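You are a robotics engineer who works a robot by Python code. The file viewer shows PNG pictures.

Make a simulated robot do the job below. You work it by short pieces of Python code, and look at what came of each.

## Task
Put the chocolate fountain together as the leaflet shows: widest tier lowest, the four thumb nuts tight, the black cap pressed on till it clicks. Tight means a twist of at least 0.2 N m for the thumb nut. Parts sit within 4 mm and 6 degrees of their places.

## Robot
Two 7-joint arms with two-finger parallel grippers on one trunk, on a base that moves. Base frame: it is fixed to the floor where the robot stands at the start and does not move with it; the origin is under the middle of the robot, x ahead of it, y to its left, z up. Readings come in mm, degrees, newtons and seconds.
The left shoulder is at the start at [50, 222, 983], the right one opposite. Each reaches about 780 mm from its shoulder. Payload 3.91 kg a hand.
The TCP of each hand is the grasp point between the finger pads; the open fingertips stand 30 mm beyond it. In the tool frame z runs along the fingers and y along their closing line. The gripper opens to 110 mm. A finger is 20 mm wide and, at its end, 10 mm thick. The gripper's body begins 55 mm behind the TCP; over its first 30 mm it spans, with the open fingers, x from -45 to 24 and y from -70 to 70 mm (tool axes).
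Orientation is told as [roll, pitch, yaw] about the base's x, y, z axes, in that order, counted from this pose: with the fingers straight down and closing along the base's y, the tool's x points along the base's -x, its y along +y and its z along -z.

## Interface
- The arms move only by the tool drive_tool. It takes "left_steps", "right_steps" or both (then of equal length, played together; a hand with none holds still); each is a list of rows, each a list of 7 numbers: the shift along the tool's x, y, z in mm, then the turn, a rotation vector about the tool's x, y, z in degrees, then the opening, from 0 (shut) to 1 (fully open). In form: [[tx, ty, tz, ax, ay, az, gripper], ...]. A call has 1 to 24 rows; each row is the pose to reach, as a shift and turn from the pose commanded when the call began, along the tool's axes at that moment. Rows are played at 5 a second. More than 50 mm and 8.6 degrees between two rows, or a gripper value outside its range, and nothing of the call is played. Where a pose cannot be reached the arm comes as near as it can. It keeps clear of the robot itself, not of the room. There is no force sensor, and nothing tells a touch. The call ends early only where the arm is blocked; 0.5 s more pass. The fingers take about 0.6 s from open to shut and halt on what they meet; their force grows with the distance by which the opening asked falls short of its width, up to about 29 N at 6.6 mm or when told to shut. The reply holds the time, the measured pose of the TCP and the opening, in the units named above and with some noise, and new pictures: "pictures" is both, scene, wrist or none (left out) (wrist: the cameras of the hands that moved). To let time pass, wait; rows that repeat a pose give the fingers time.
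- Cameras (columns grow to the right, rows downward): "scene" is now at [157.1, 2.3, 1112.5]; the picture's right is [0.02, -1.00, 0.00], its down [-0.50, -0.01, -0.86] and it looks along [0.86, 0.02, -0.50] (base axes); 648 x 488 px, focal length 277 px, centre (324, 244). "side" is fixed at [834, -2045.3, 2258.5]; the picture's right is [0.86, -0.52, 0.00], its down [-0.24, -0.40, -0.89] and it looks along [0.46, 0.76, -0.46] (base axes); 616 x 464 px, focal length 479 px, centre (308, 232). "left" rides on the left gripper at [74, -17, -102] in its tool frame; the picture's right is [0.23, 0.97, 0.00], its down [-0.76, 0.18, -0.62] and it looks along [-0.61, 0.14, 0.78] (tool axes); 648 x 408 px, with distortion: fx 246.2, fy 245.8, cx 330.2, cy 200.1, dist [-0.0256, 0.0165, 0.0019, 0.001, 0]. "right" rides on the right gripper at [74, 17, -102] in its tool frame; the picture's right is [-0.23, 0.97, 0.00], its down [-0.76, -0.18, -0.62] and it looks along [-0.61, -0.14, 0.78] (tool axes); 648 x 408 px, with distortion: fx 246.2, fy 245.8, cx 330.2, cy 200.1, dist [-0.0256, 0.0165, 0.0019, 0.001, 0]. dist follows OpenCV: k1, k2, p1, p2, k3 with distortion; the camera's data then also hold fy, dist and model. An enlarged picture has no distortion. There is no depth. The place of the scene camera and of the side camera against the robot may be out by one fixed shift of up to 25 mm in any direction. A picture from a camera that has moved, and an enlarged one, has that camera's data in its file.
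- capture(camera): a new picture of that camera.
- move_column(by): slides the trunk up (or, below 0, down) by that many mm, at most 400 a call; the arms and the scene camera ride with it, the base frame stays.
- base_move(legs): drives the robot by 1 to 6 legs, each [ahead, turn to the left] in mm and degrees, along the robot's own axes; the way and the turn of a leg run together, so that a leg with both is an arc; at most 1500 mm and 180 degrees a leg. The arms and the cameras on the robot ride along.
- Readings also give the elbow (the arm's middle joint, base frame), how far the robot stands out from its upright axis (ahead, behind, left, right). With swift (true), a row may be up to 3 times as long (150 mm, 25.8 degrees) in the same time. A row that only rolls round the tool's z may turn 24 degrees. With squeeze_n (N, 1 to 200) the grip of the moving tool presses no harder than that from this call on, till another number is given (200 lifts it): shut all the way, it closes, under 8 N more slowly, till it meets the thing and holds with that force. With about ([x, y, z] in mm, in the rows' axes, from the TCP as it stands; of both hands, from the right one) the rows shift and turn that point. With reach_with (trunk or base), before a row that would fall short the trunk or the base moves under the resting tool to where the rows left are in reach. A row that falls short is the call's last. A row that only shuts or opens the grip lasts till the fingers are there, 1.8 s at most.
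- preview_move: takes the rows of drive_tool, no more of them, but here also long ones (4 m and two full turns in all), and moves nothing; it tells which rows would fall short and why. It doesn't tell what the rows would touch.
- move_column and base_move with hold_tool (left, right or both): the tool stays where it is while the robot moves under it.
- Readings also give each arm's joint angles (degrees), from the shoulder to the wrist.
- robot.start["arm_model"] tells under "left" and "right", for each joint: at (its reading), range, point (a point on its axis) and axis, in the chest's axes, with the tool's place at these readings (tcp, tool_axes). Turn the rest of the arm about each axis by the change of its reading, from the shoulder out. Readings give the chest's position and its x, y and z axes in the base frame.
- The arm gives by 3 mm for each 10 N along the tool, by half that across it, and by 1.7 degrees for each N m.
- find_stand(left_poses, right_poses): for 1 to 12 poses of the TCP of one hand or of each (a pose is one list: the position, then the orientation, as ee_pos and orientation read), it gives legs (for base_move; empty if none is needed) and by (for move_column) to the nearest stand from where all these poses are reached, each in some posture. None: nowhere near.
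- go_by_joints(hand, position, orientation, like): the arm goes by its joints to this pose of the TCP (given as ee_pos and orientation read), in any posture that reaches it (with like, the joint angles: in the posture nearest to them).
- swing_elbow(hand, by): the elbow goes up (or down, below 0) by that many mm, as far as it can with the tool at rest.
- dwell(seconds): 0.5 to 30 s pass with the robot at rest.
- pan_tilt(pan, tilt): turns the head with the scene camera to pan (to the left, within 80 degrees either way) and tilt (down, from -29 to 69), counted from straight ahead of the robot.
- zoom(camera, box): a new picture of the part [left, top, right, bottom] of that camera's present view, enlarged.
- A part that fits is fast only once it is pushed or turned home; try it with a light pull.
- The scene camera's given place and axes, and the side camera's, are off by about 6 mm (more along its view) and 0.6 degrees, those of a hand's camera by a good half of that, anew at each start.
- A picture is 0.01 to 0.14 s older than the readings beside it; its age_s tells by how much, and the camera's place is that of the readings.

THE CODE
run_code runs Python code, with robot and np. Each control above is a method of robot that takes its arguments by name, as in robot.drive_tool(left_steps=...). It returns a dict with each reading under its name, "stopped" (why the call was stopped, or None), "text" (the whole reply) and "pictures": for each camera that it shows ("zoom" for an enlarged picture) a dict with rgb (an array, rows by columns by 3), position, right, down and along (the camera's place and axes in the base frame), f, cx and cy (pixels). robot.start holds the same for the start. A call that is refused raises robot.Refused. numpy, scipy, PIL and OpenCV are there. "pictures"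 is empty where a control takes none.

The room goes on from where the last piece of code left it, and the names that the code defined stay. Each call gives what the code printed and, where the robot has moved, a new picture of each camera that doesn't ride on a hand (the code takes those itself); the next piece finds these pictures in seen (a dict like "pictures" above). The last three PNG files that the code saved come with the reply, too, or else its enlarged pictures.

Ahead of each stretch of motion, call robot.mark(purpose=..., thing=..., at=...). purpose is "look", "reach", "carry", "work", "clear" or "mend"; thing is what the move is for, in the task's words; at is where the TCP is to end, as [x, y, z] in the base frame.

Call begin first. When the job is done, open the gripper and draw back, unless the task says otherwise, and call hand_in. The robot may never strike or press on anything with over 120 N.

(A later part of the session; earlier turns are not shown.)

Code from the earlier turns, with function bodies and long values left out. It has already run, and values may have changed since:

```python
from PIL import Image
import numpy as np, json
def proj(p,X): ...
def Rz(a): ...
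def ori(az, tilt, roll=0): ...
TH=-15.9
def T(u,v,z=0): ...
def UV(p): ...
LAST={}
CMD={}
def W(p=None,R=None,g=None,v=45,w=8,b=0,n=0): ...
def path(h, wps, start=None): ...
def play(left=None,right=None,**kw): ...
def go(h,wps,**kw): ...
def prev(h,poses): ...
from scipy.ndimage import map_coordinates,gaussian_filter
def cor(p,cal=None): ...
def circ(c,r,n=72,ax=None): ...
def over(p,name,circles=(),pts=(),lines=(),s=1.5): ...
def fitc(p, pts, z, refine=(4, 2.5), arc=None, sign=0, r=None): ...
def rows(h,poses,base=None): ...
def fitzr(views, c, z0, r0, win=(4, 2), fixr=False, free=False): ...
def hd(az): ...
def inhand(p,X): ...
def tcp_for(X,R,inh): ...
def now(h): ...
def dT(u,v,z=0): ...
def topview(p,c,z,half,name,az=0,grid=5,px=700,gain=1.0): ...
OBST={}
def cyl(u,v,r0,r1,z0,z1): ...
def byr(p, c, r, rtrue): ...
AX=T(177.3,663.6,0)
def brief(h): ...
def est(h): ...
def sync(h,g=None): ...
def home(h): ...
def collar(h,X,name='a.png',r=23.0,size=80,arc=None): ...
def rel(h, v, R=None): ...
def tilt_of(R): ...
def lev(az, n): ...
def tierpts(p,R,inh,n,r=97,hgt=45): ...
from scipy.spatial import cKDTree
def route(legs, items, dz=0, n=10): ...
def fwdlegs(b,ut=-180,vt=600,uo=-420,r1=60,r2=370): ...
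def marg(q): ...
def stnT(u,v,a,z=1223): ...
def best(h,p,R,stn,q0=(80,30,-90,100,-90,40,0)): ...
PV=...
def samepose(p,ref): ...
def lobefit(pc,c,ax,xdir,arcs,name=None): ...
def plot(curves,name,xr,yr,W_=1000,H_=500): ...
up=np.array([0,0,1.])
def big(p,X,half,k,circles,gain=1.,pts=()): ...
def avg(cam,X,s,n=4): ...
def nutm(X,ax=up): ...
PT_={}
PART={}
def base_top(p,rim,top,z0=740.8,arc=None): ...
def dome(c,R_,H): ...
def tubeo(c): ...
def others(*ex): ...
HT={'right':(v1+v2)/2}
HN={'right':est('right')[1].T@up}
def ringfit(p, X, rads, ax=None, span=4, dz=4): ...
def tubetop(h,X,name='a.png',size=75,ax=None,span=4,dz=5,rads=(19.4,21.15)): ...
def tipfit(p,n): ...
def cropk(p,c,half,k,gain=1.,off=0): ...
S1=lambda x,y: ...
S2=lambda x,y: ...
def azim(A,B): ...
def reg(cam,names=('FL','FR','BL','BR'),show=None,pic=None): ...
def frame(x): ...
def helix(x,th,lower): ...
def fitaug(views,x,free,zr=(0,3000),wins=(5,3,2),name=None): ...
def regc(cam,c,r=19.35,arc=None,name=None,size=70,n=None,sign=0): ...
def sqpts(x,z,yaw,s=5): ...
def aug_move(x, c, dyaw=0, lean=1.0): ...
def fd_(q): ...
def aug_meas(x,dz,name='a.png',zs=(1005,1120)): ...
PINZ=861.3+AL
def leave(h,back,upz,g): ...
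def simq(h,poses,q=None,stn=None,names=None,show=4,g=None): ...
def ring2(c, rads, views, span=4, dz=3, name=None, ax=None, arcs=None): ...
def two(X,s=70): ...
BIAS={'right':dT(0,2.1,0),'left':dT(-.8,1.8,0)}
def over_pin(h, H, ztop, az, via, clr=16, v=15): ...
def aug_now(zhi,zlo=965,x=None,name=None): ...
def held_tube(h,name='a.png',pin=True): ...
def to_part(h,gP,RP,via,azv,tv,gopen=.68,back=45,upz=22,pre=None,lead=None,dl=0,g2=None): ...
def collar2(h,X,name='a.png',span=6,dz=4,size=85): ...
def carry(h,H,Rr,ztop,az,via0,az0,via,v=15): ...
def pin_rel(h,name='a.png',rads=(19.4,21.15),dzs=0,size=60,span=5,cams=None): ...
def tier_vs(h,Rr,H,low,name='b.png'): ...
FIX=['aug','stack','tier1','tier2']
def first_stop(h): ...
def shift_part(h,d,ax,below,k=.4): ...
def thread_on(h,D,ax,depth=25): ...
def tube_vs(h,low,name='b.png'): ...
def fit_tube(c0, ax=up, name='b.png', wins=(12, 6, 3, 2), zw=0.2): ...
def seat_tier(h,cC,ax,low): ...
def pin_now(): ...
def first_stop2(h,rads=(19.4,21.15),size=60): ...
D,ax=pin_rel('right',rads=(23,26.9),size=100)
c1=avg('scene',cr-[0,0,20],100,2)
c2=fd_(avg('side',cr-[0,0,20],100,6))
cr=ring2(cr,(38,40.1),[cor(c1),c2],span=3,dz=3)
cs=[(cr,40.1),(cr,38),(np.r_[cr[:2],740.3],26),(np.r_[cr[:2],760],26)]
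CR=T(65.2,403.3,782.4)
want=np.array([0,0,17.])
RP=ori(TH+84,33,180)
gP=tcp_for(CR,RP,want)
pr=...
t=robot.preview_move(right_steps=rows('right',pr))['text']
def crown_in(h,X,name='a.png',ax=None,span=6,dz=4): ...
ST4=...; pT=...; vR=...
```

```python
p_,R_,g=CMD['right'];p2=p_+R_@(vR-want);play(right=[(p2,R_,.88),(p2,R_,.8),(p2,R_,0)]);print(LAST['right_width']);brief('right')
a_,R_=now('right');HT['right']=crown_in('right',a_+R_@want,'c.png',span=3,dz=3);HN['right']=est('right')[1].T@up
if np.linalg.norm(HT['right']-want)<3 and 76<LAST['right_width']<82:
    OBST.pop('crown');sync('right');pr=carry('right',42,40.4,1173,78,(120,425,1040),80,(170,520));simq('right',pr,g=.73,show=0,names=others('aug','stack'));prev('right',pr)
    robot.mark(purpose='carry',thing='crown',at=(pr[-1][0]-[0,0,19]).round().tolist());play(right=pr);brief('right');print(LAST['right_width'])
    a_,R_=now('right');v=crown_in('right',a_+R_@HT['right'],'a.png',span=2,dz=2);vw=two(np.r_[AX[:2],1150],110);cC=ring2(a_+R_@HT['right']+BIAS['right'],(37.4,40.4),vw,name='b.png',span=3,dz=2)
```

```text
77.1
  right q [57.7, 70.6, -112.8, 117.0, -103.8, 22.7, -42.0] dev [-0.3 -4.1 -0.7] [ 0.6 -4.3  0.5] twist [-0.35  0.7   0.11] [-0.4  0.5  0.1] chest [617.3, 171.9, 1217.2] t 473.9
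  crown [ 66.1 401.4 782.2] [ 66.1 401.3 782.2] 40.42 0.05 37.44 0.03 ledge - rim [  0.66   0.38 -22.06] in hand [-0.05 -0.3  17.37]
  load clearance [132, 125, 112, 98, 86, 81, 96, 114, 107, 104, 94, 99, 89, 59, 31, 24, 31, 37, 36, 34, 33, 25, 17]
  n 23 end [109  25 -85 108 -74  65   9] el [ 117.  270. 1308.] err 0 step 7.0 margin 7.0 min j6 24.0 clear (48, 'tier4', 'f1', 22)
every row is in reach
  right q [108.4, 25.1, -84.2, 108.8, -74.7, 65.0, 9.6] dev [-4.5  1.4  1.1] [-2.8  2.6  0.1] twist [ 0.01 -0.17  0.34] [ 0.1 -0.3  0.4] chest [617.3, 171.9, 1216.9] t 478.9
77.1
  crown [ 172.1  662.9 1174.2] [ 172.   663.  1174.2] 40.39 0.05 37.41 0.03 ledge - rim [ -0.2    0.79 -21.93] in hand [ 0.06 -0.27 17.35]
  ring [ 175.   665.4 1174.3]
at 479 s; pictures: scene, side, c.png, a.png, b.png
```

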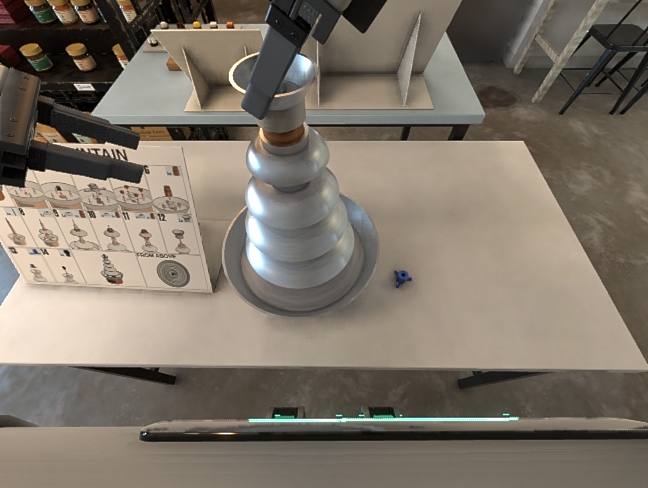

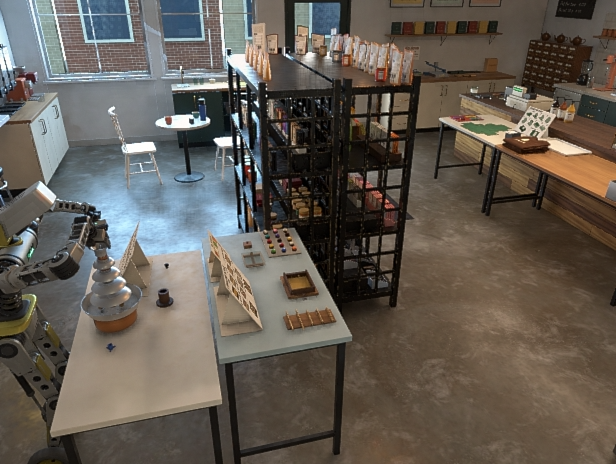

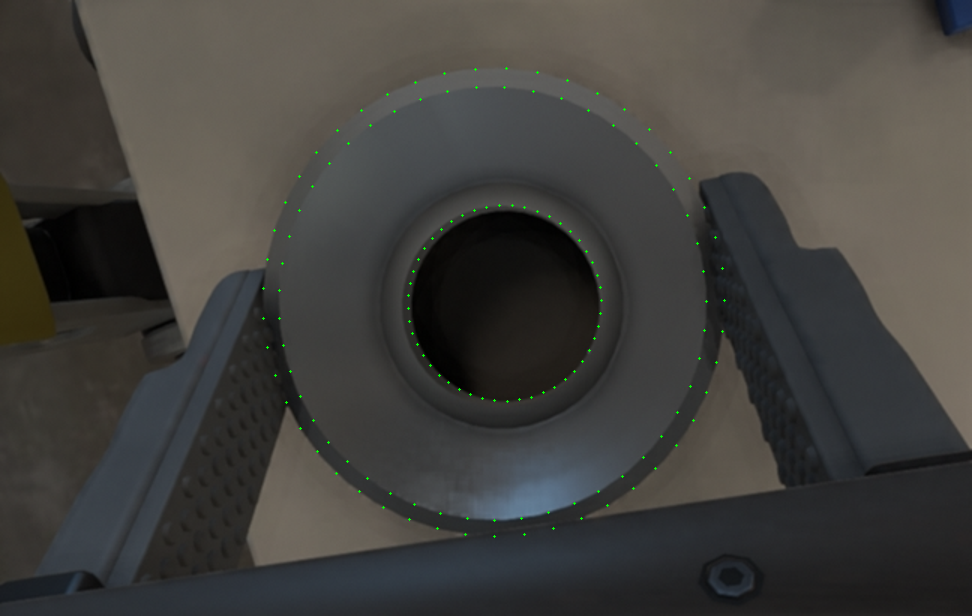

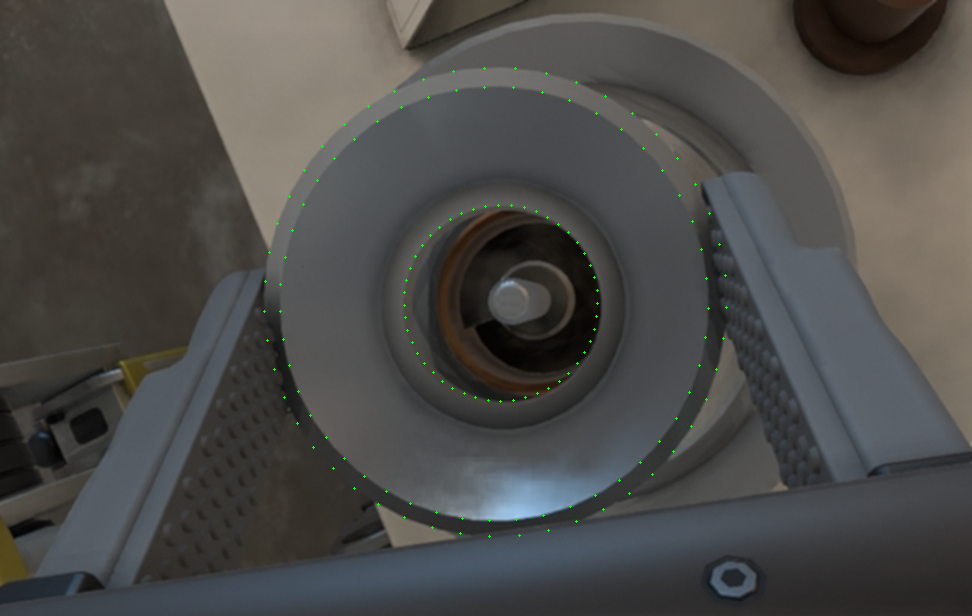

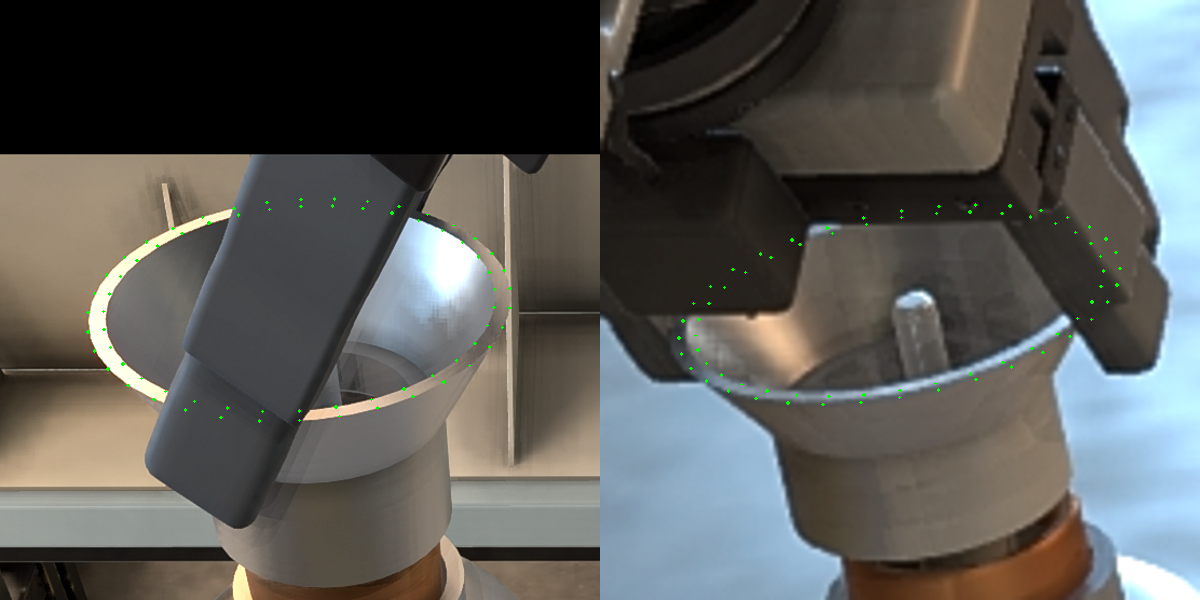

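```python
a_,R_=now('right');X=a_+R_@HT['right'];ax=R_@HN['right'];p=avg('right',X-[0,0,10],95,2);c=ringfit(p,X,(37.4,40.4),ax,1.5,.01);c2=ringfit(p,np.r_[(X+dT(3,0))[:2],PINZ],(2.45,2.9),span=3,dz=.01);c3=ringfit(p,np.r_[c2[:2],1125.8],(7.9,9),span=3,dz=.01)
over(p,'a.png',circles=[(c,40.4),(c2,2.6),(c3,9),(np.r_[c3[:2],1124.7],19.4)],s=1.5);D=c2-c;D3=c3-(c-ax*42);print((Rz(TH).T@D).round(2),(Rz(TH).T@D3).round(2),(Rz(TH).T@(pT-cC)).round(2),(Rz(TH).T@ax).round(4))
if np.linalg.norm((D-D3)[:2])<1.2:
    d=np.r_[((D+D3)/2+(ST4-pT)*.5)[:2],0];p1,R1=shift_part('right',.85*d,ax,42);dz=1174.2-(1112+42)
    go('right',[W(p1-[0,0,2],R1,v=3),W(p1-[0,0,13],v=3.5,b=.5),W(p1-[0,0,dz+1.2],v=4.5)]);brief('right')
    a_,R_=now('right');v=crown_in('right',a_+R_@HT['right'],'c.png',span=2,dz=2);vw=two(np.r_[AX[:2],1135],110);cC=ring2(a_+R_@HT['right']+BIAS['right'],(37.4,40.4),vw,span=3,dz=2)
    Image.fromarray(np.hstack([big(vw[0],cC-[0,0,25],233,1.5,[])[:698,:698],big(vw[1],cC-[0,0,25],70,5,[])[:698,:698]])).save('b.png')
```

```text
[ 4.02 -0.45  0.55] [ 3.97 -0.35 -6.32] [ 1.71 -0.56  0.57] [-0.0027 -0.001   1.    ]
  right q [107.2, 25.4, -86.8, 109.5, -76.6, 62.3, 9.3] dev [-3.7  0.7  2.3] [-2.7  0.9  2.8] twist [ 0.15 -0.17  0.24] [ 0.1 -0.3  0.4] chest [616.9, 171.8, 1217.3] t 480.8
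  crown [ 176.5  662.5 1154. ] [ 176.5  662.4 1154. ] 40.39 0.05 37.42 0.03 ledge - rim [  0.71   0.18 -22.07] in hand [ 0.04 -0.27 17.33]
  ring [ 177.5  665.1 1155.6]
at 481 s; pictures: scene, side, a.png, c.png, b.png
```

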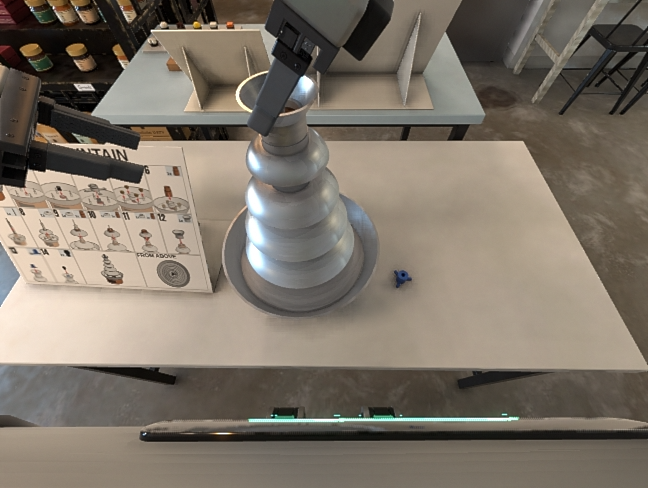

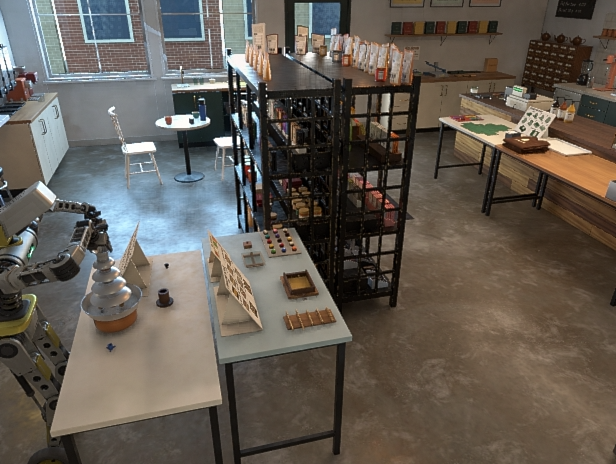

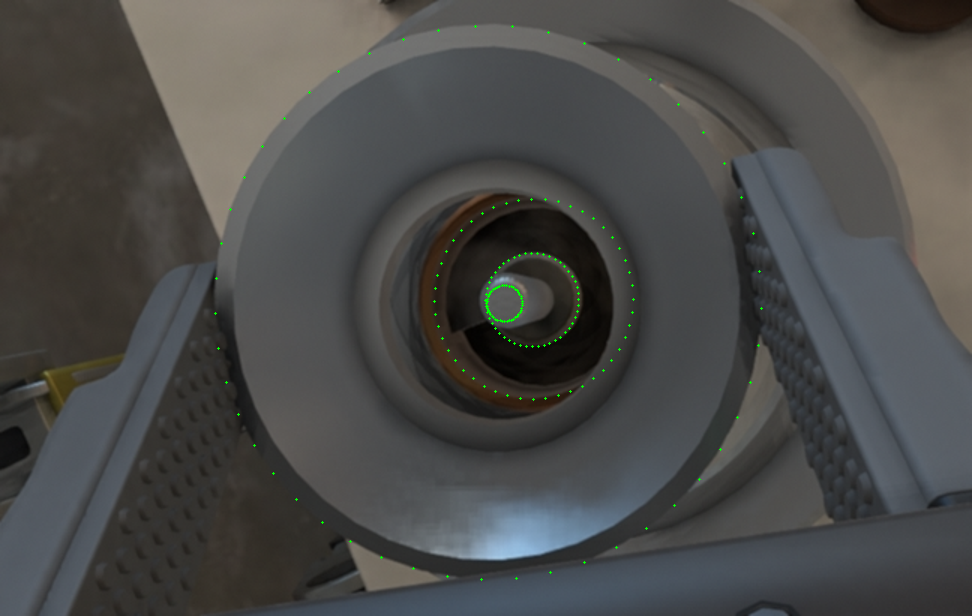

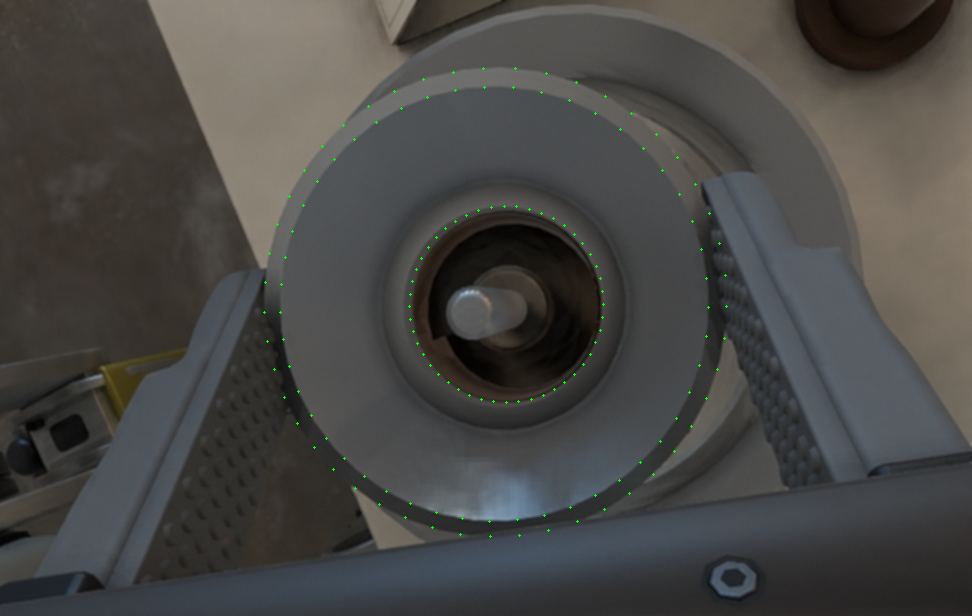

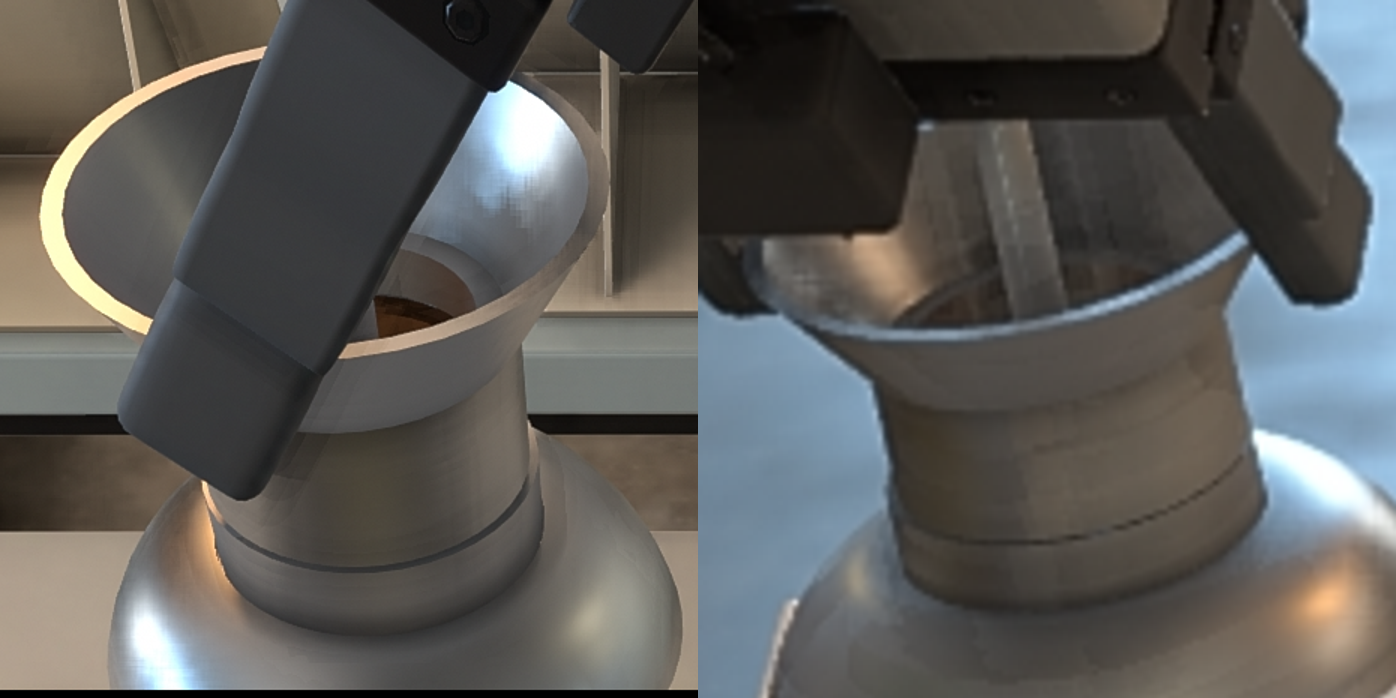

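```python
OBST['crownon']=np.vstack([cyl(177,665,26,26,1112,1132),cyl(177,665,26,40.4,1132,1154.5)]);FIX.append('crownon');sync('right')
vw=two(T(168,451,755),60);BL=ring2(T(168,451,765.3),(4.3,9),vw,span=4,dz=2,name='a.png');want=np.array([.4,0,21.])
for azp,tl_ in((78,30),(90,30),(65,30),(78,22)):
    RP=ori(TH+azp,tl_,180);gP=tcp_for(BL,RP,want);p0,R0,_=CMD['right']
    pr=[(p0,R0,.93)]+path('right',[W(p0-R0[:,2]*34,v=17,b=.7),W(T(178,560,1170),g=.8,v=36,b=1.5),W(T(172,440,1020),RP,.5,v=45,b=2),W(gP+[0,0,70]-hd(TH+azp)*22,g=.36,v=45,b=1.5),W(gP+[0,0,9],v=22)],start=(p0,R0,.93))
    print('==',azp,tl_);q=simq('right',pr,names=others('blue',*FIX),show=0);simq('right',pr[1:],names=FIX,show=0);simq('right',pr[3:],names=FIX,show=0)
```

```text
ring [168.2 452.9 764.9]
== 78 30
  n 17 end [  62   54 -108  103 -104   28  -27] el [  23.  148. 1123.] err 0 step 7.0 margin 18.0 min j6 28.0 clear (61, 'bowl', 'cam', 16)
  n 16 end [  62   54 -108  103 -104   28  -27] el [  23.  148. 1123.] err 0 step 7.0 margin 18.0 min j6 28.0 clear (11, 'crownon', 'f2', 0)
  n 14 end [  63   54 -109  103 -104   28  -27] el [  25.  149. 1125.] err 0 step 9.600000000000001 margin 18.0 min j6 28.0 clear (17, 'crownon', 'f2', 0)
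== 90 30
  n 17 end [  61   52 -105   99  -89   35  -51] el [  28.  154. 1118.] err 0 step 9.0 margin 21.0 min j6 35.0 clear (60, 'bowl', 'cam', 16)
  n 16 end [  61   52 -105   99  -89   35  -51] el [  28.  154. 1118.] err 0 step 9.0 margin 21.0 min j6 35.0 clear (11, 'crownon', 'f2', 0)
  n 14 end [  62   52 -106   99  -89   34  -51] el [  29.  154. 1120.] err 0 step 9.600000000000001 margin 21.0 min j6 34.0 clear (17, 'crownon', 'f2', 0)
== 65 30
  n 17 end [  61   55 -109  108 -126   27    5] el [  18.  144. 1121.] err 0 step 7.0 margin 14.0 min j6 27.0 clear (61, 'bowl', 'f2', 11)
  n 16 end [  61   55 -109  108 -126   27    5] el [  18.  144. 1121.] err 0 step 7.0 margin 14.0 min j6 27.0 clear (11, 'crownon', 'f2', 0)
  n 14 end [  61   55 -109  108 -126   27    5] el [  18.  144. 1121.] err 0 step 9.600000000000001 margin 14.0 min j6 27.0 clear (17, 'crownon', 'f2', 0)
== 78 22
  n 17 end [  66   50 -110  105 -112   37  -16] el [  42.  160. 1128.] err 0 step 7.0 margin 19.0 min j6 37.0 clear (44, 'bowl', 'cam', 16)
  n 16 end [  66   50 -110  105 -112   37  -16] el [  42.  160. 1128.] err 0 step 7.0 margin 19.0 min j6 37.0 clear (11, 'crownon', 'f2', 0)
  n 14 end [  66   50 -110  105 -112   37  -16] el [  42.  160. 1128.] err 0 step 9.600000000000001 margin 19.0 min j6 37.0 clear (17, 'crownon', 'f2', 0)
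at 481 s; pictures: a.png
```

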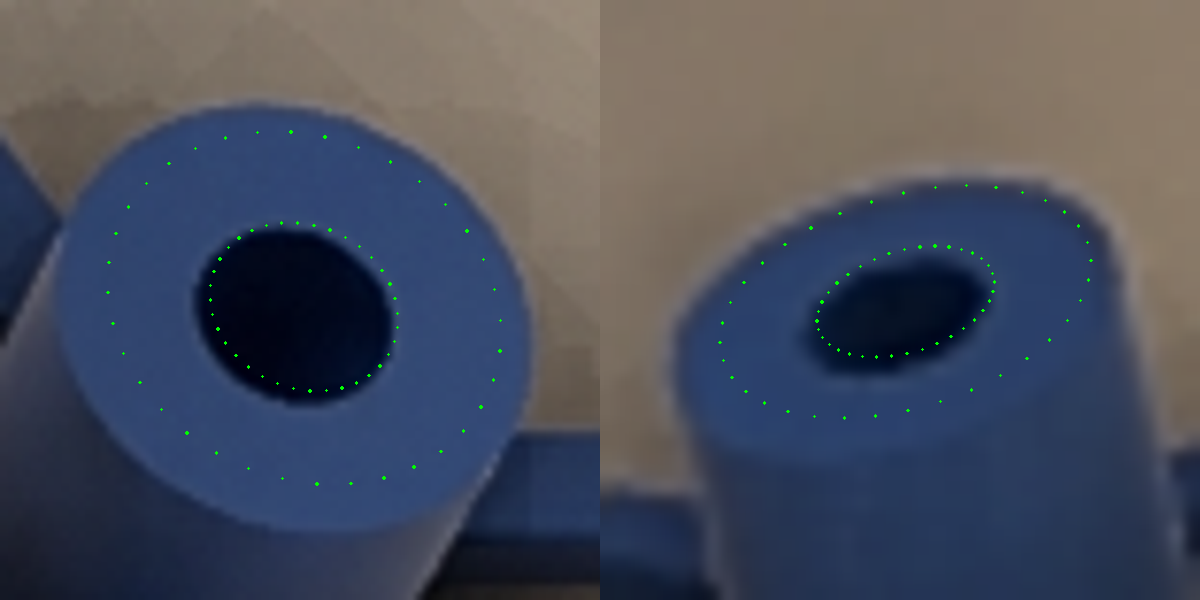

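```python
BL=T(167.8,453.2,764.3);RP=ori(TH+82,28,180);gP=tcp_for(BL,RP,want);OBST['blue']=np.vstack([cyl(167.8,453.2,11,11,740,764),cyl(167.8,453.2,22,22,740,746)])
pr=[(p0,R0,.93)]+path('right',[W(p0-R0[:,2]*34,v=17,b=.7),W(T(178,560,1175),v=36,b=1.5),W(T(172,440,1020),RP,.6,v=45,b=2),W(gP+[0,0,70]-hd(TH+82)*22,g=.38,v=45,b=1.5),W(gP+[0,0,9],v=22)],start=(p0,R0,.93))
simq('right',pr,names=others(*FIX),show=0);simq('right',pr[3:],names=FIX,show=0);prev('right',pr)
robot.mark(purpose='reach',thing='blue centring piece',at=gP.round().tolist());play(right=pr);brief('right')
def blue_in(h,X,name='a.png',span=6,dz=4,ax=None,size=55):
    p=avg(h,X,size,2);c=ringfit(p,X,(4.55,11),ax,span,dz);c1,r1,e=fitc(p,proj(cor(p),circ(c,11,16)),c[2],refine=(3,2));c2,r2,e2=fitc(p,proj(cor(p),circ(c,4.55,12)),c[2],refine=(3,2));over(p,name,circles=[(c1,r1),(c2,r2)],s=1.5);print('  hub',UV(c1),round(r1,2),round(e,2),'hole',UV(c2),round(r2,2),round(e2,2),'in hand',inhand(p,c2).round(2));return p,c2,r1
pb,cb,rb=blue_in('right',BL,dz=.01);vR=inhand(pb,cb);topview(pb,cb,746,26,'b.png')
vw=two(np.r_[AX[:2],1150],90);CRW=ring2(T(177,665,1154.5),(37.4,40.4),vw,span=2,dz=2,name='c.png');pT=pin_now()
```

```text
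n 17 end [  64   52 -108  102 -101   32  -32] el [  29.  153. 1124.] err 0 step 7.0 margin 19.0 min j6 32.0 clear (10, 'blue', 'f1', 16)
  n 14 end [  64   52 -108  102 -101   32  -32] el [  29.  153. 1124.] err 0 step 9.600000000000001 margin 19.0 min j6 32.0 clear (20, 'crownon', 'f2', 0)
every row is in reach
  right q [63.2, 51.9, -108.1, 102.4, -102.4, 32.0, -30.5] dev [ 1.4  0.5 -2. ] [ 1.2  1.6 -2.1] twist [-0.47  0.4  -0.4 ] [-0.4  0.2 -0.4] chest [618.3, 171.8, 1217.7] t 485.0
  hub [169.4 451.2 764.2] 10.93 0.02 hole [169.4 451.2 764.2] 4.53 0.02 in hand [-5.16  0.91 26.03]
  ring [ 177.8  664.9 1155.5]
  pin [ 177.3  664.9 1174.6] 3.57
at 485 s; pictures: scene, side, a.png, b.png, c.png
```

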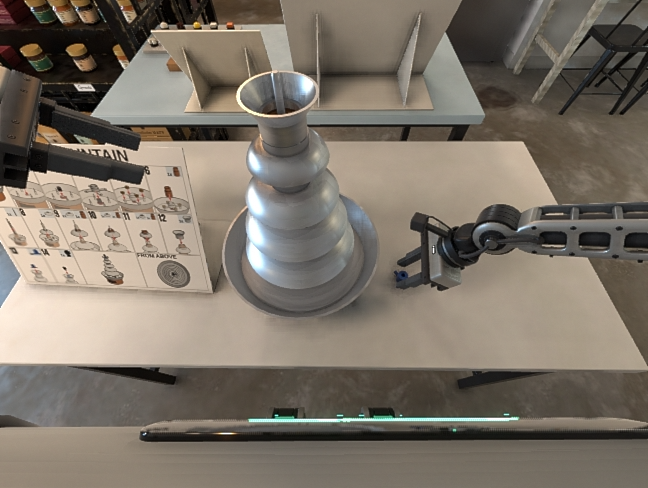

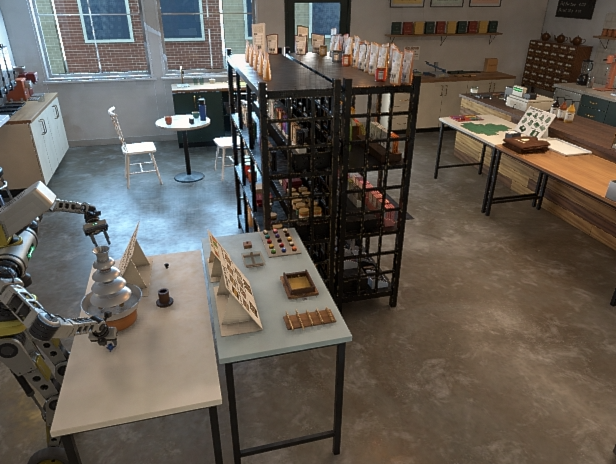

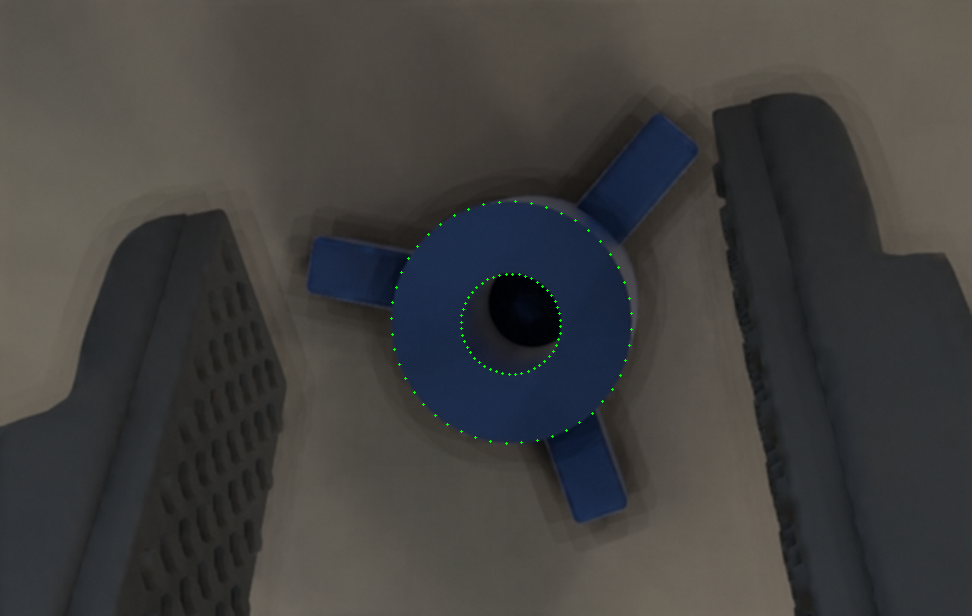

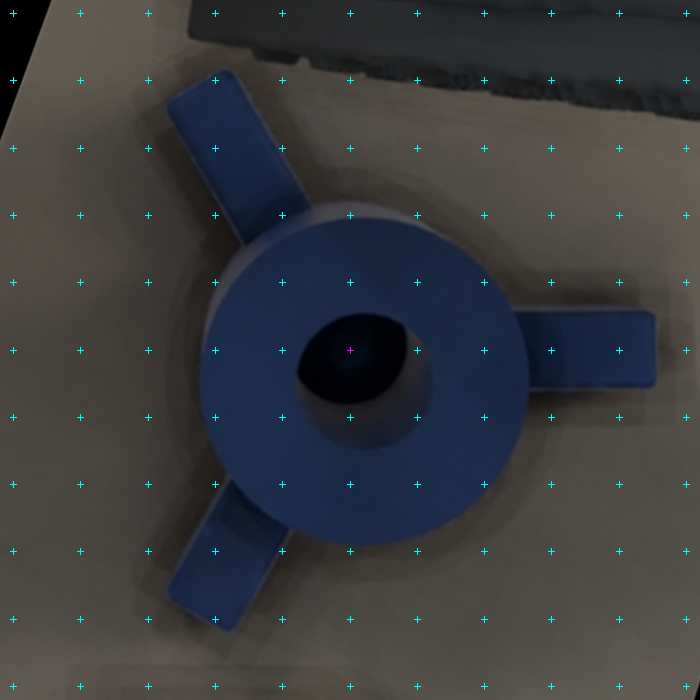

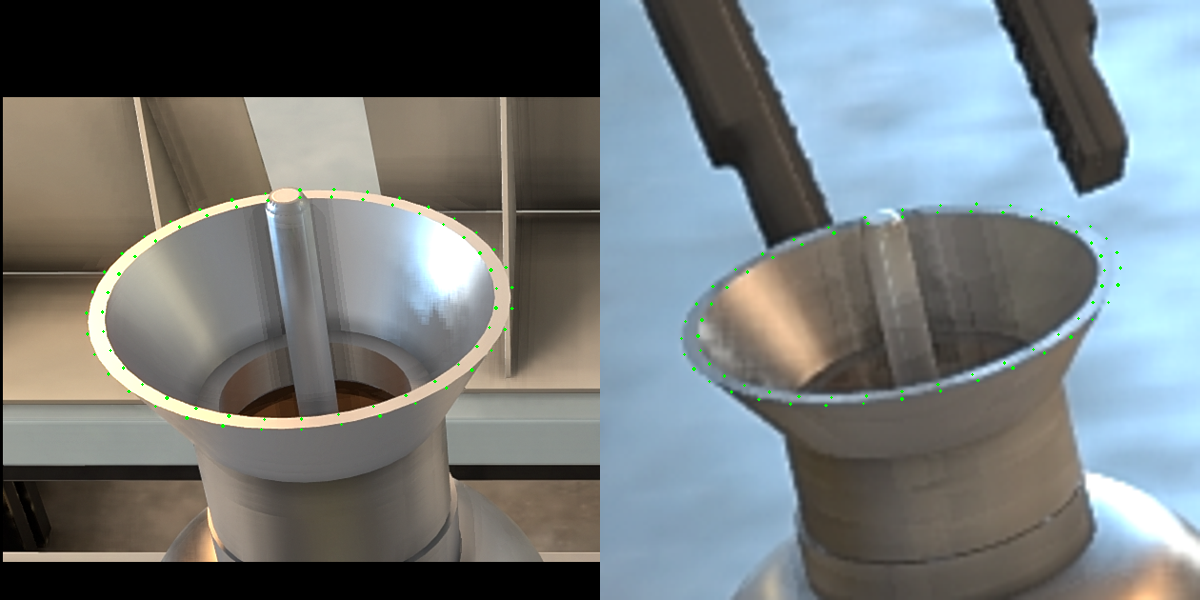

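```python
c0=T(177.2,664.9,1130);sv=cor(avg('scene',c0,100,4));sd=fd_(avg('side',c0,100,10))
x=fitzr([(sv,None,1),(sd,None,1)],c0,1155.5,37.4,win=(3,2),free=True,fixr=True)
cs=[(np.r_[c0[:2],z],r) for z,r in((1154,40.4),(1112,26.9),(1133,26))]
Image.fromarray(np.hstack([big(sv,c0,230,1.52,cs)[:698,:698],big(sd,c0,58,6.03,cs)[:698,:698]])).save('a.png')
# the crown as it stood on the table
pv=cor(PT_['crown'][0]);pd=fd_(PT_['crown'][1]);y=fitzr([(pv,None,0),(pd,None,0)],CR,782.2,37.4,win=(2,1.5),free=True,fixr=True)
cs=[(np.r_[CR[:2]+y[2:],z],r) for z,r in((y[0],40.4),(740.3,26))];Image.fromarray(big(pd,CR-[0,0,20],66,8,cs)).save('b.png')
p2_=cor(PT_['t2'][0]);print('collar bore foot');fitzr([(p2_,[(200,330)],0)],PART['t2'][0],768,23,win=(4,2),fixr=True);print(PART['t2'][0][2])
```

```text
z 1155.90 r 37.40 off [-0.57  0.47] err 0.34 126
  z 782.32 r 37.40 off [ 0.11 -0.49] err 0.13 110
collar bore foot
  z 768.16 r 23.00 off [-0. -0.] err 0.08 38
780.5768649411893
at 485 s; pictures: a.png, b.png
```

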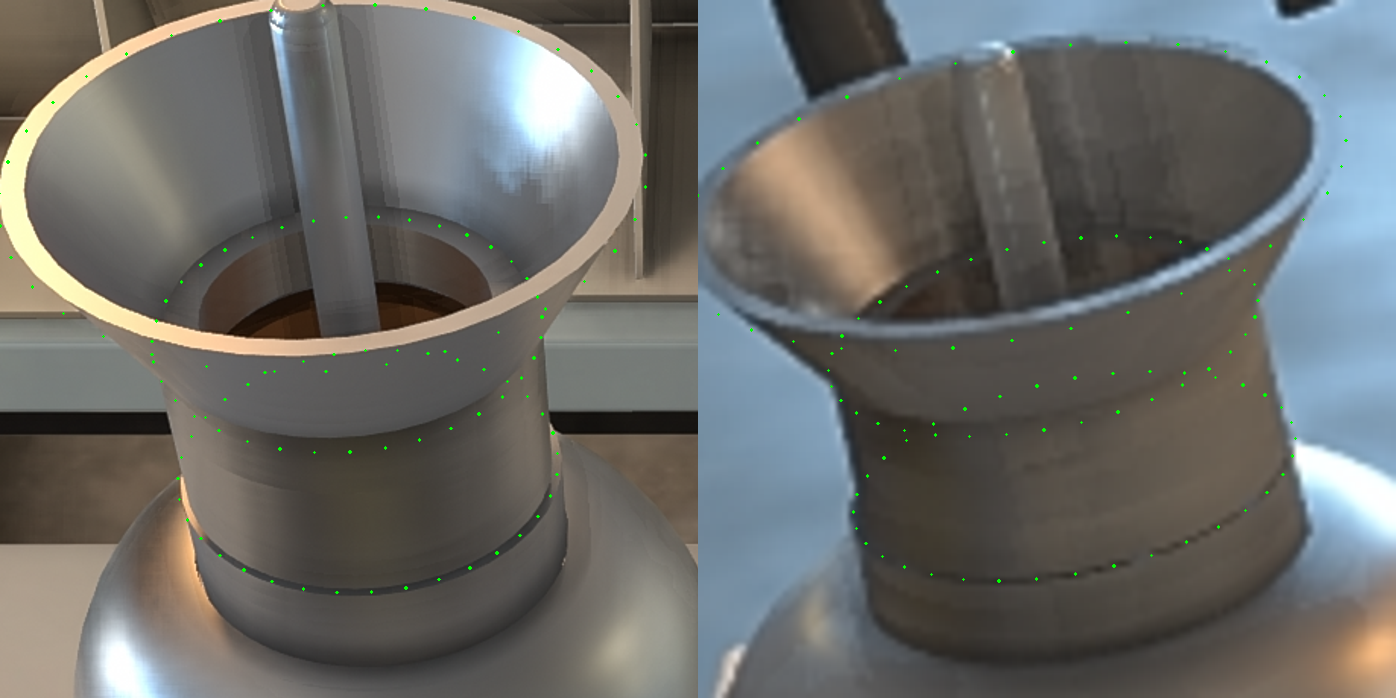

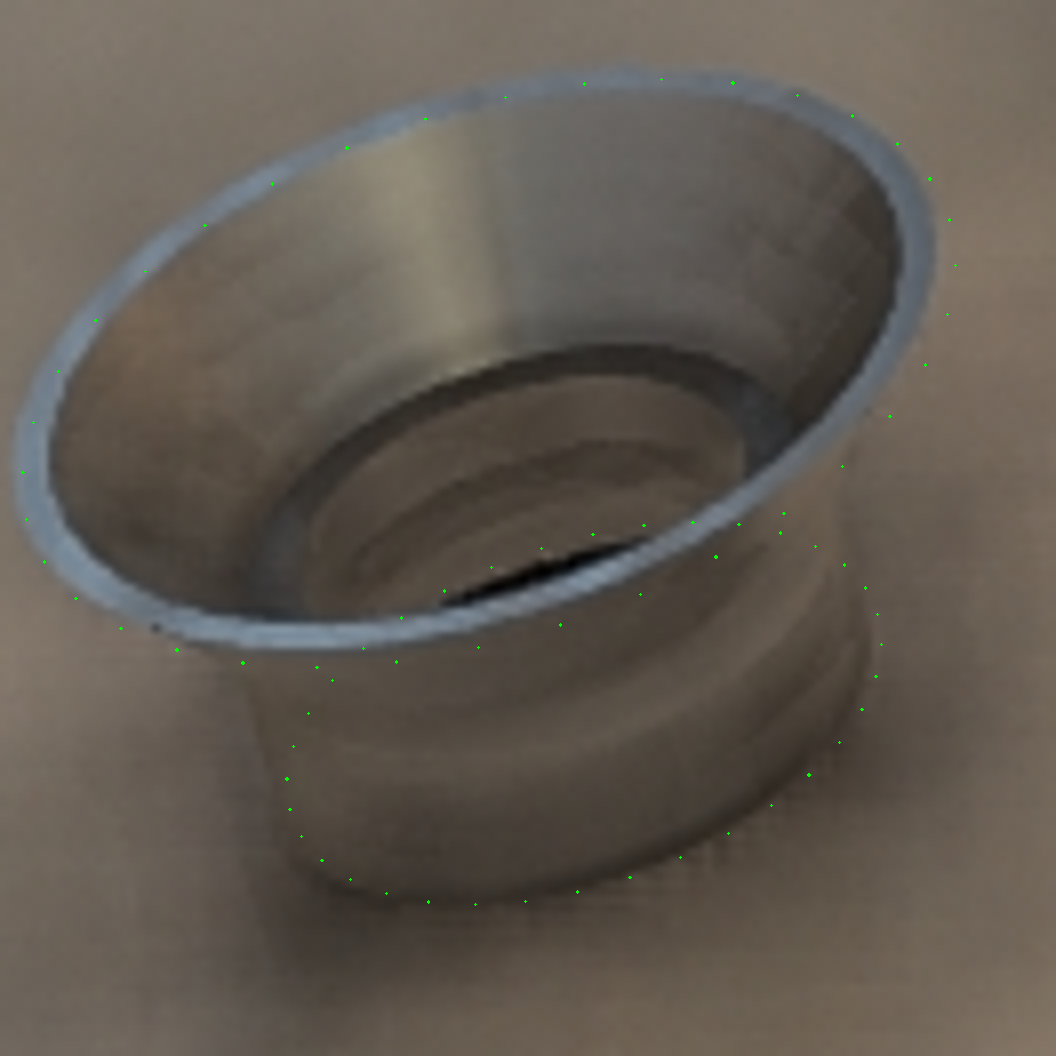

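```python
p_,R_,g=CMD['right'];p2=p_+R_@(vR-want);play(right=[((p_+2*p2)/3,R_,.34),(p2,R_,.3),(p2,R_,.26),(p2,R_,0)]);print(LAST['right_width']);brief('right')
a_,R_=now('right');pb,cb,rb=blue_in('right',a_+R_@want,'c.png',span=3,dz=2);cb=byr(pb,cb,rb,10.93);HT['right']=inhand(pb,cb);HN['right']=est('right')[1].T@up;print(HT['right'],UV(cb))
if np.linalg.norm(HT['right']-want)<3 and 19<LAST['right_width']<23:
    OBST.pop('blue');sync('right');pT=T(176.8,664.9,PINZ);p0,R0,_=CMD['right'];Rq=lev(TH+78,HN['right']);c=lambda z:tcp_for(np.r_[pT[:2],z],Rq,HT['right'])-BIAS['right']
    pr=path('right',[W(p0+[0,0,20],v=12,b=.5),W(p0+[0,0,130]+dT(0,-12),v=38,b=1),W(T(172,470,1080),v=46,b=2),W(c(1228)+dT(0,-95),Rq,v=44,b=2),W(c(1228),v=30,b=1),W(c(PINZ+24+7),v=10)]);simq('right',pr,g=.2,show=0,names=others());prev('right',pr)
    K=cKDTree(np.vstack([OBST[k] for k in FIX+['bowl']]));print([round(K.query(circ(p+R@HT['right']-[0,0,24],23,24))[0].min()) for p,R,g in pr])
    robot.mark(purpose='carry',thing='blue centring piece',at=c(1158).round().tolist());play(right=pr);brief('right')
    a_,R_=now('right');pb,cb,rb=blue_in('right',a_+R_@HT['right'],'a.png',span=1.5,dz=.01,size=70);vw=two(np.r_[pT[:2],1183],60);Image.fromarray(np.hstack([big(vw[0],np.r_[pT[:2],1183],175,2,[]),big(vw[1],np.r_[pT[:2],1183],50,7,[])])).save('b.png')
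```

```text
20.8
  right q [62.2, 51.9, -108.2, 101.0, -101.1, 30.8, -32.8] dev [ 0.6  0.2 -0.6] [ 0.6  0.1 -2.2] twist [ 0.03  0.32 -0.36] [-0.1  0.1 -0.5] chest [618.3, 171.8, 1217.7] t 486.6
  hub [168.9 452.6 763.7] 11.08 0.03 hole [168.9 452.6 763.7] 4.61 0.02 in hand [ 0.97 -0.23 23.56]
[ 2.00819071  0.03160333 21.78773739] [169.2 452.6 765.7]
  n 18 end [114  22 -84 102 -67  72   7] el [ 111.  284. 1336.] err 0 step 6.0 margin 19.0 min j6 32.0 clear (20, 'aug', 'f1', 17)
every row is in reach
[88, 89, 79, 63, 54, 70, 96, 94, 91, 79, 67, 49, 46, 39, 29, 29, 24, 19]
  right q [114.4, 22.4, -83.8, 103.1, -67.5, 71.7, 7.3] dev [-5.2 -0.6 -1.9] [-4.7 -0.5 -1.9] twist [-0.15  0.06  0.23] [-0.1 -0.   0.2] chest [619.4, 171.1, 1217.2] t 490.6
  hub [ 171.9  660.8 1203.9] 10.93 0.04 hole [ 171.9  660.8 1203.9] 4.5 0.03 in hand [ 2.07  0.04 21.8 ]
at 491 s; pictures: scene, side, c.png, a.png, b.png
```

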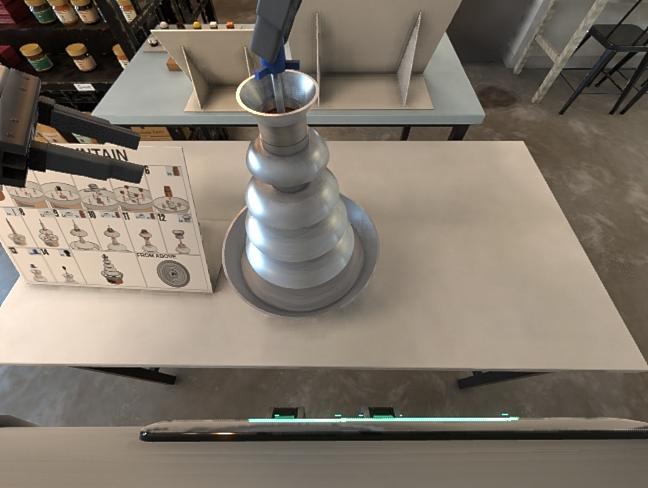

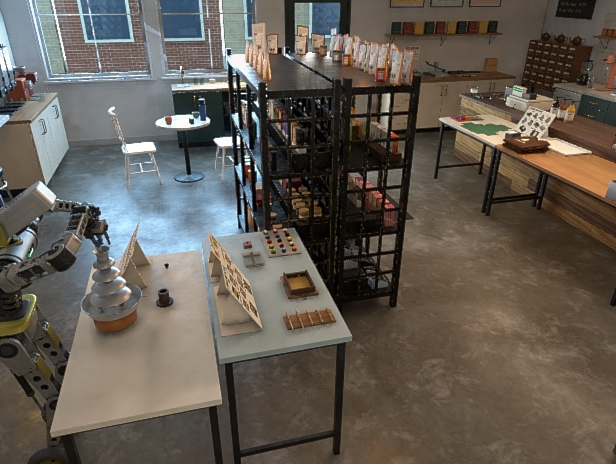

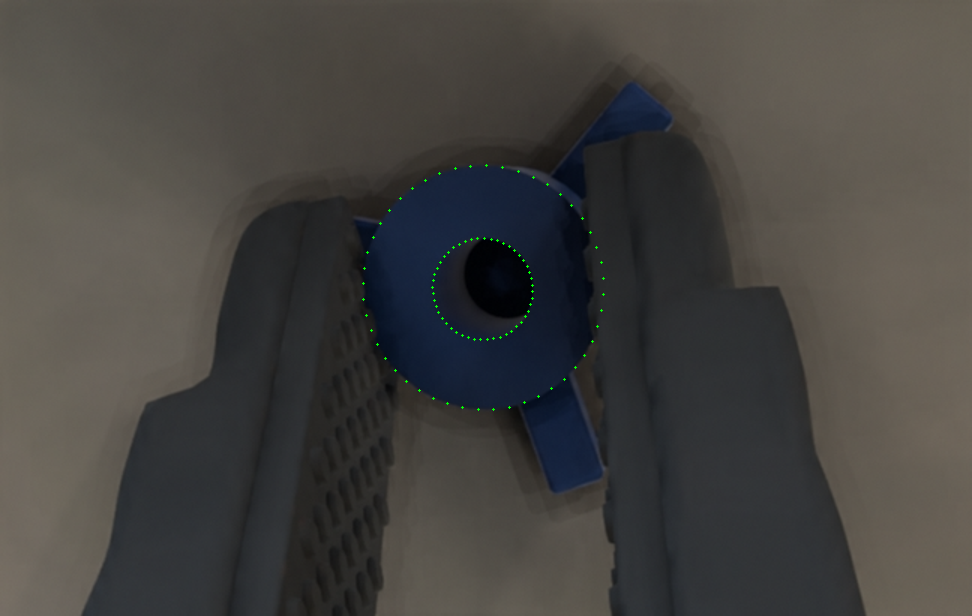

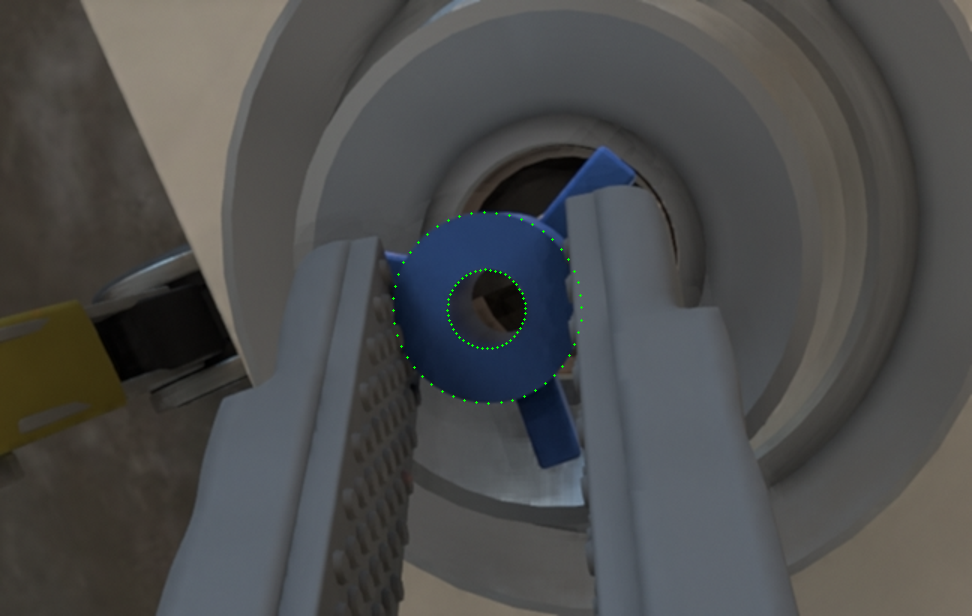

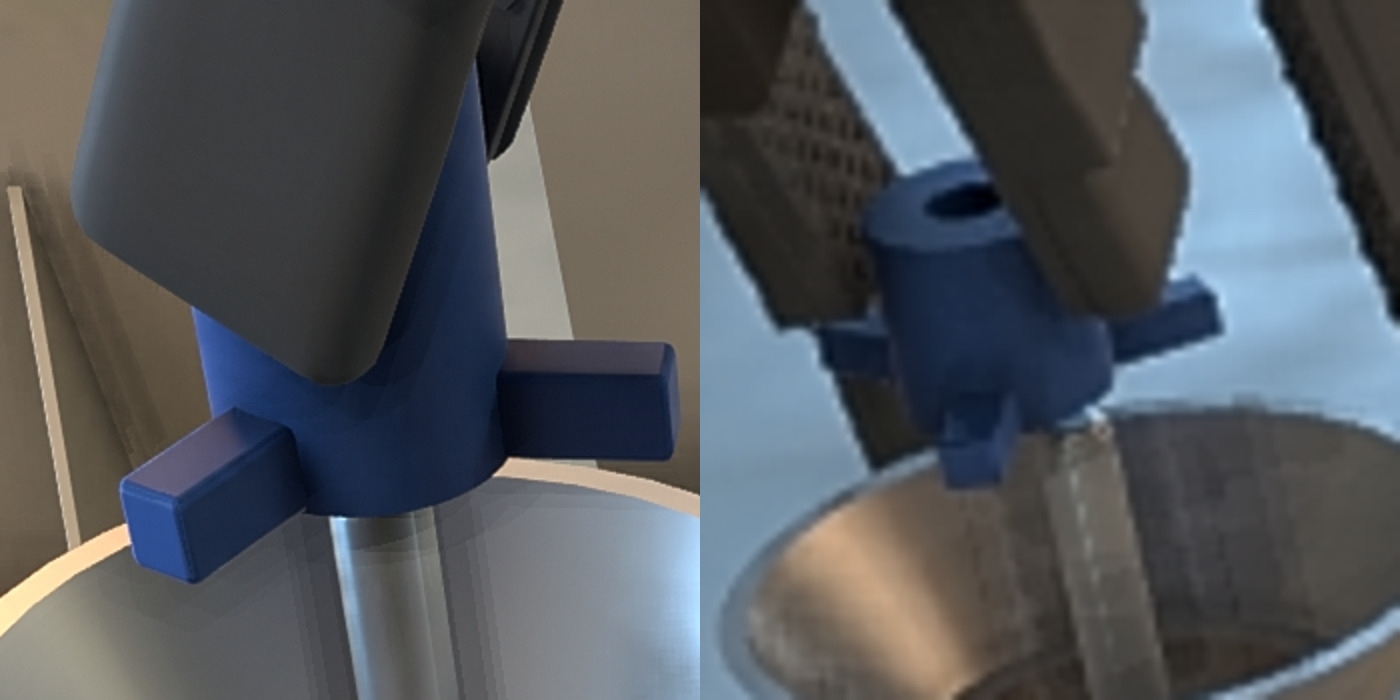

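```python
def lateral(p,c,r,zs,span=7):
    # sideways offset of an upright cylinder from c, by its two silhouette edges
    pc=cor(p);im=gaussian_filter(p['rgb'].astype(float),(.8,.8,0));d=c-pc['position'];n=np.cross(d,up);n/=np.linalg.norm(n);s=np.arange(-r-span,r+span+.001,.05);G=0
    for z in zs:
        uv=proj(pc,np.r_[c[:2],z]+s[:,None]*n);G=G+np.linalg.norm(np.gradient(np.stack([map_coordinates(im[...,k],[uv[:,1]-.5,uv[:,0]-.5],order=3,prefilter=False) for k in range(3)],1),axis=0),axis=1)
    G=np.sqrt(G);w=int(round(2*r/.05));sc=G[:-w]+G[w:];i=np.argmax(sc);return s[i]+r,n
def pin_hub():
    a_,R_=now('right');X=a_+R_@HT['right'];ax=R_@HN['right'];p=avg('right',X-[0,0,20],85,2);c=ringfit(p,X,(4.53,10.93),ax,1,.01)
    c1=ringfit(p,np.r_[(pT-BIAS['right'])[:2],1134],(19.4,23.3),span=3,dz=.01);c2=ringfit(p,np.r_[c1[:2],1156],(37.,40.),span=2,dz=.01);over(p,'a.png',circles=[(c,4.53),(c1,19.4),(c2,37)],s=1.5)
    print('  crown - hub foot',(Rz(TH).T@(c1-c+ax*24)).round(2),(Rz(TH).T@(c2-c+ax*24)).round(2))
    vw=two(np.r_[pT[:2],1180],60);A=[];b=[];zb=X[2]-24
    for q,zs in zip(vw,(np.arange(zb+9,zb+12,.5),np.arange(zb+6,zb+12,.5))):
        o1,n=lateral(q,pT,4.,np.arange(1160,1166,.5),2);o2,n=lateral(q,pT,10.93,zs);A.append(n[:2]);b.append(o1-o2);print('  pin',round(o1,2),'hub',round(o2,2))
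    D=np.r_[np.linalg.solve(A,b),0];print('  pin - hub',(Rz(TH).T@D).round(2),'foot z',round(zb,1));Y=pT-D
    Image.fromarray(np.hstack([big(q,np.r_[pT[:2],1183],hf,k,[(np.r_[Y[:2],zb],10.93),(np.r_[Y[:2],zb+24],10.93),(pT-[0,0,12],4)]) for q,hf,k in zip(vw,(175,50),(2,7))])).save('b.png');return D,c1-c+ax*24,ax,zb
D,Dc,ax,zb=pin_hub()
```

```text
crown - hub foot [  3.6    4.1  -45.78] [  5.03   1.07 -24.04]
  pin 0.35 hub 0.5
  pin 0.5 hub 2.2
  pin - hub [-1.7  -0.16  0.  ] foot z 1179.9
at 491 s; pictures: a.png, b.png
```

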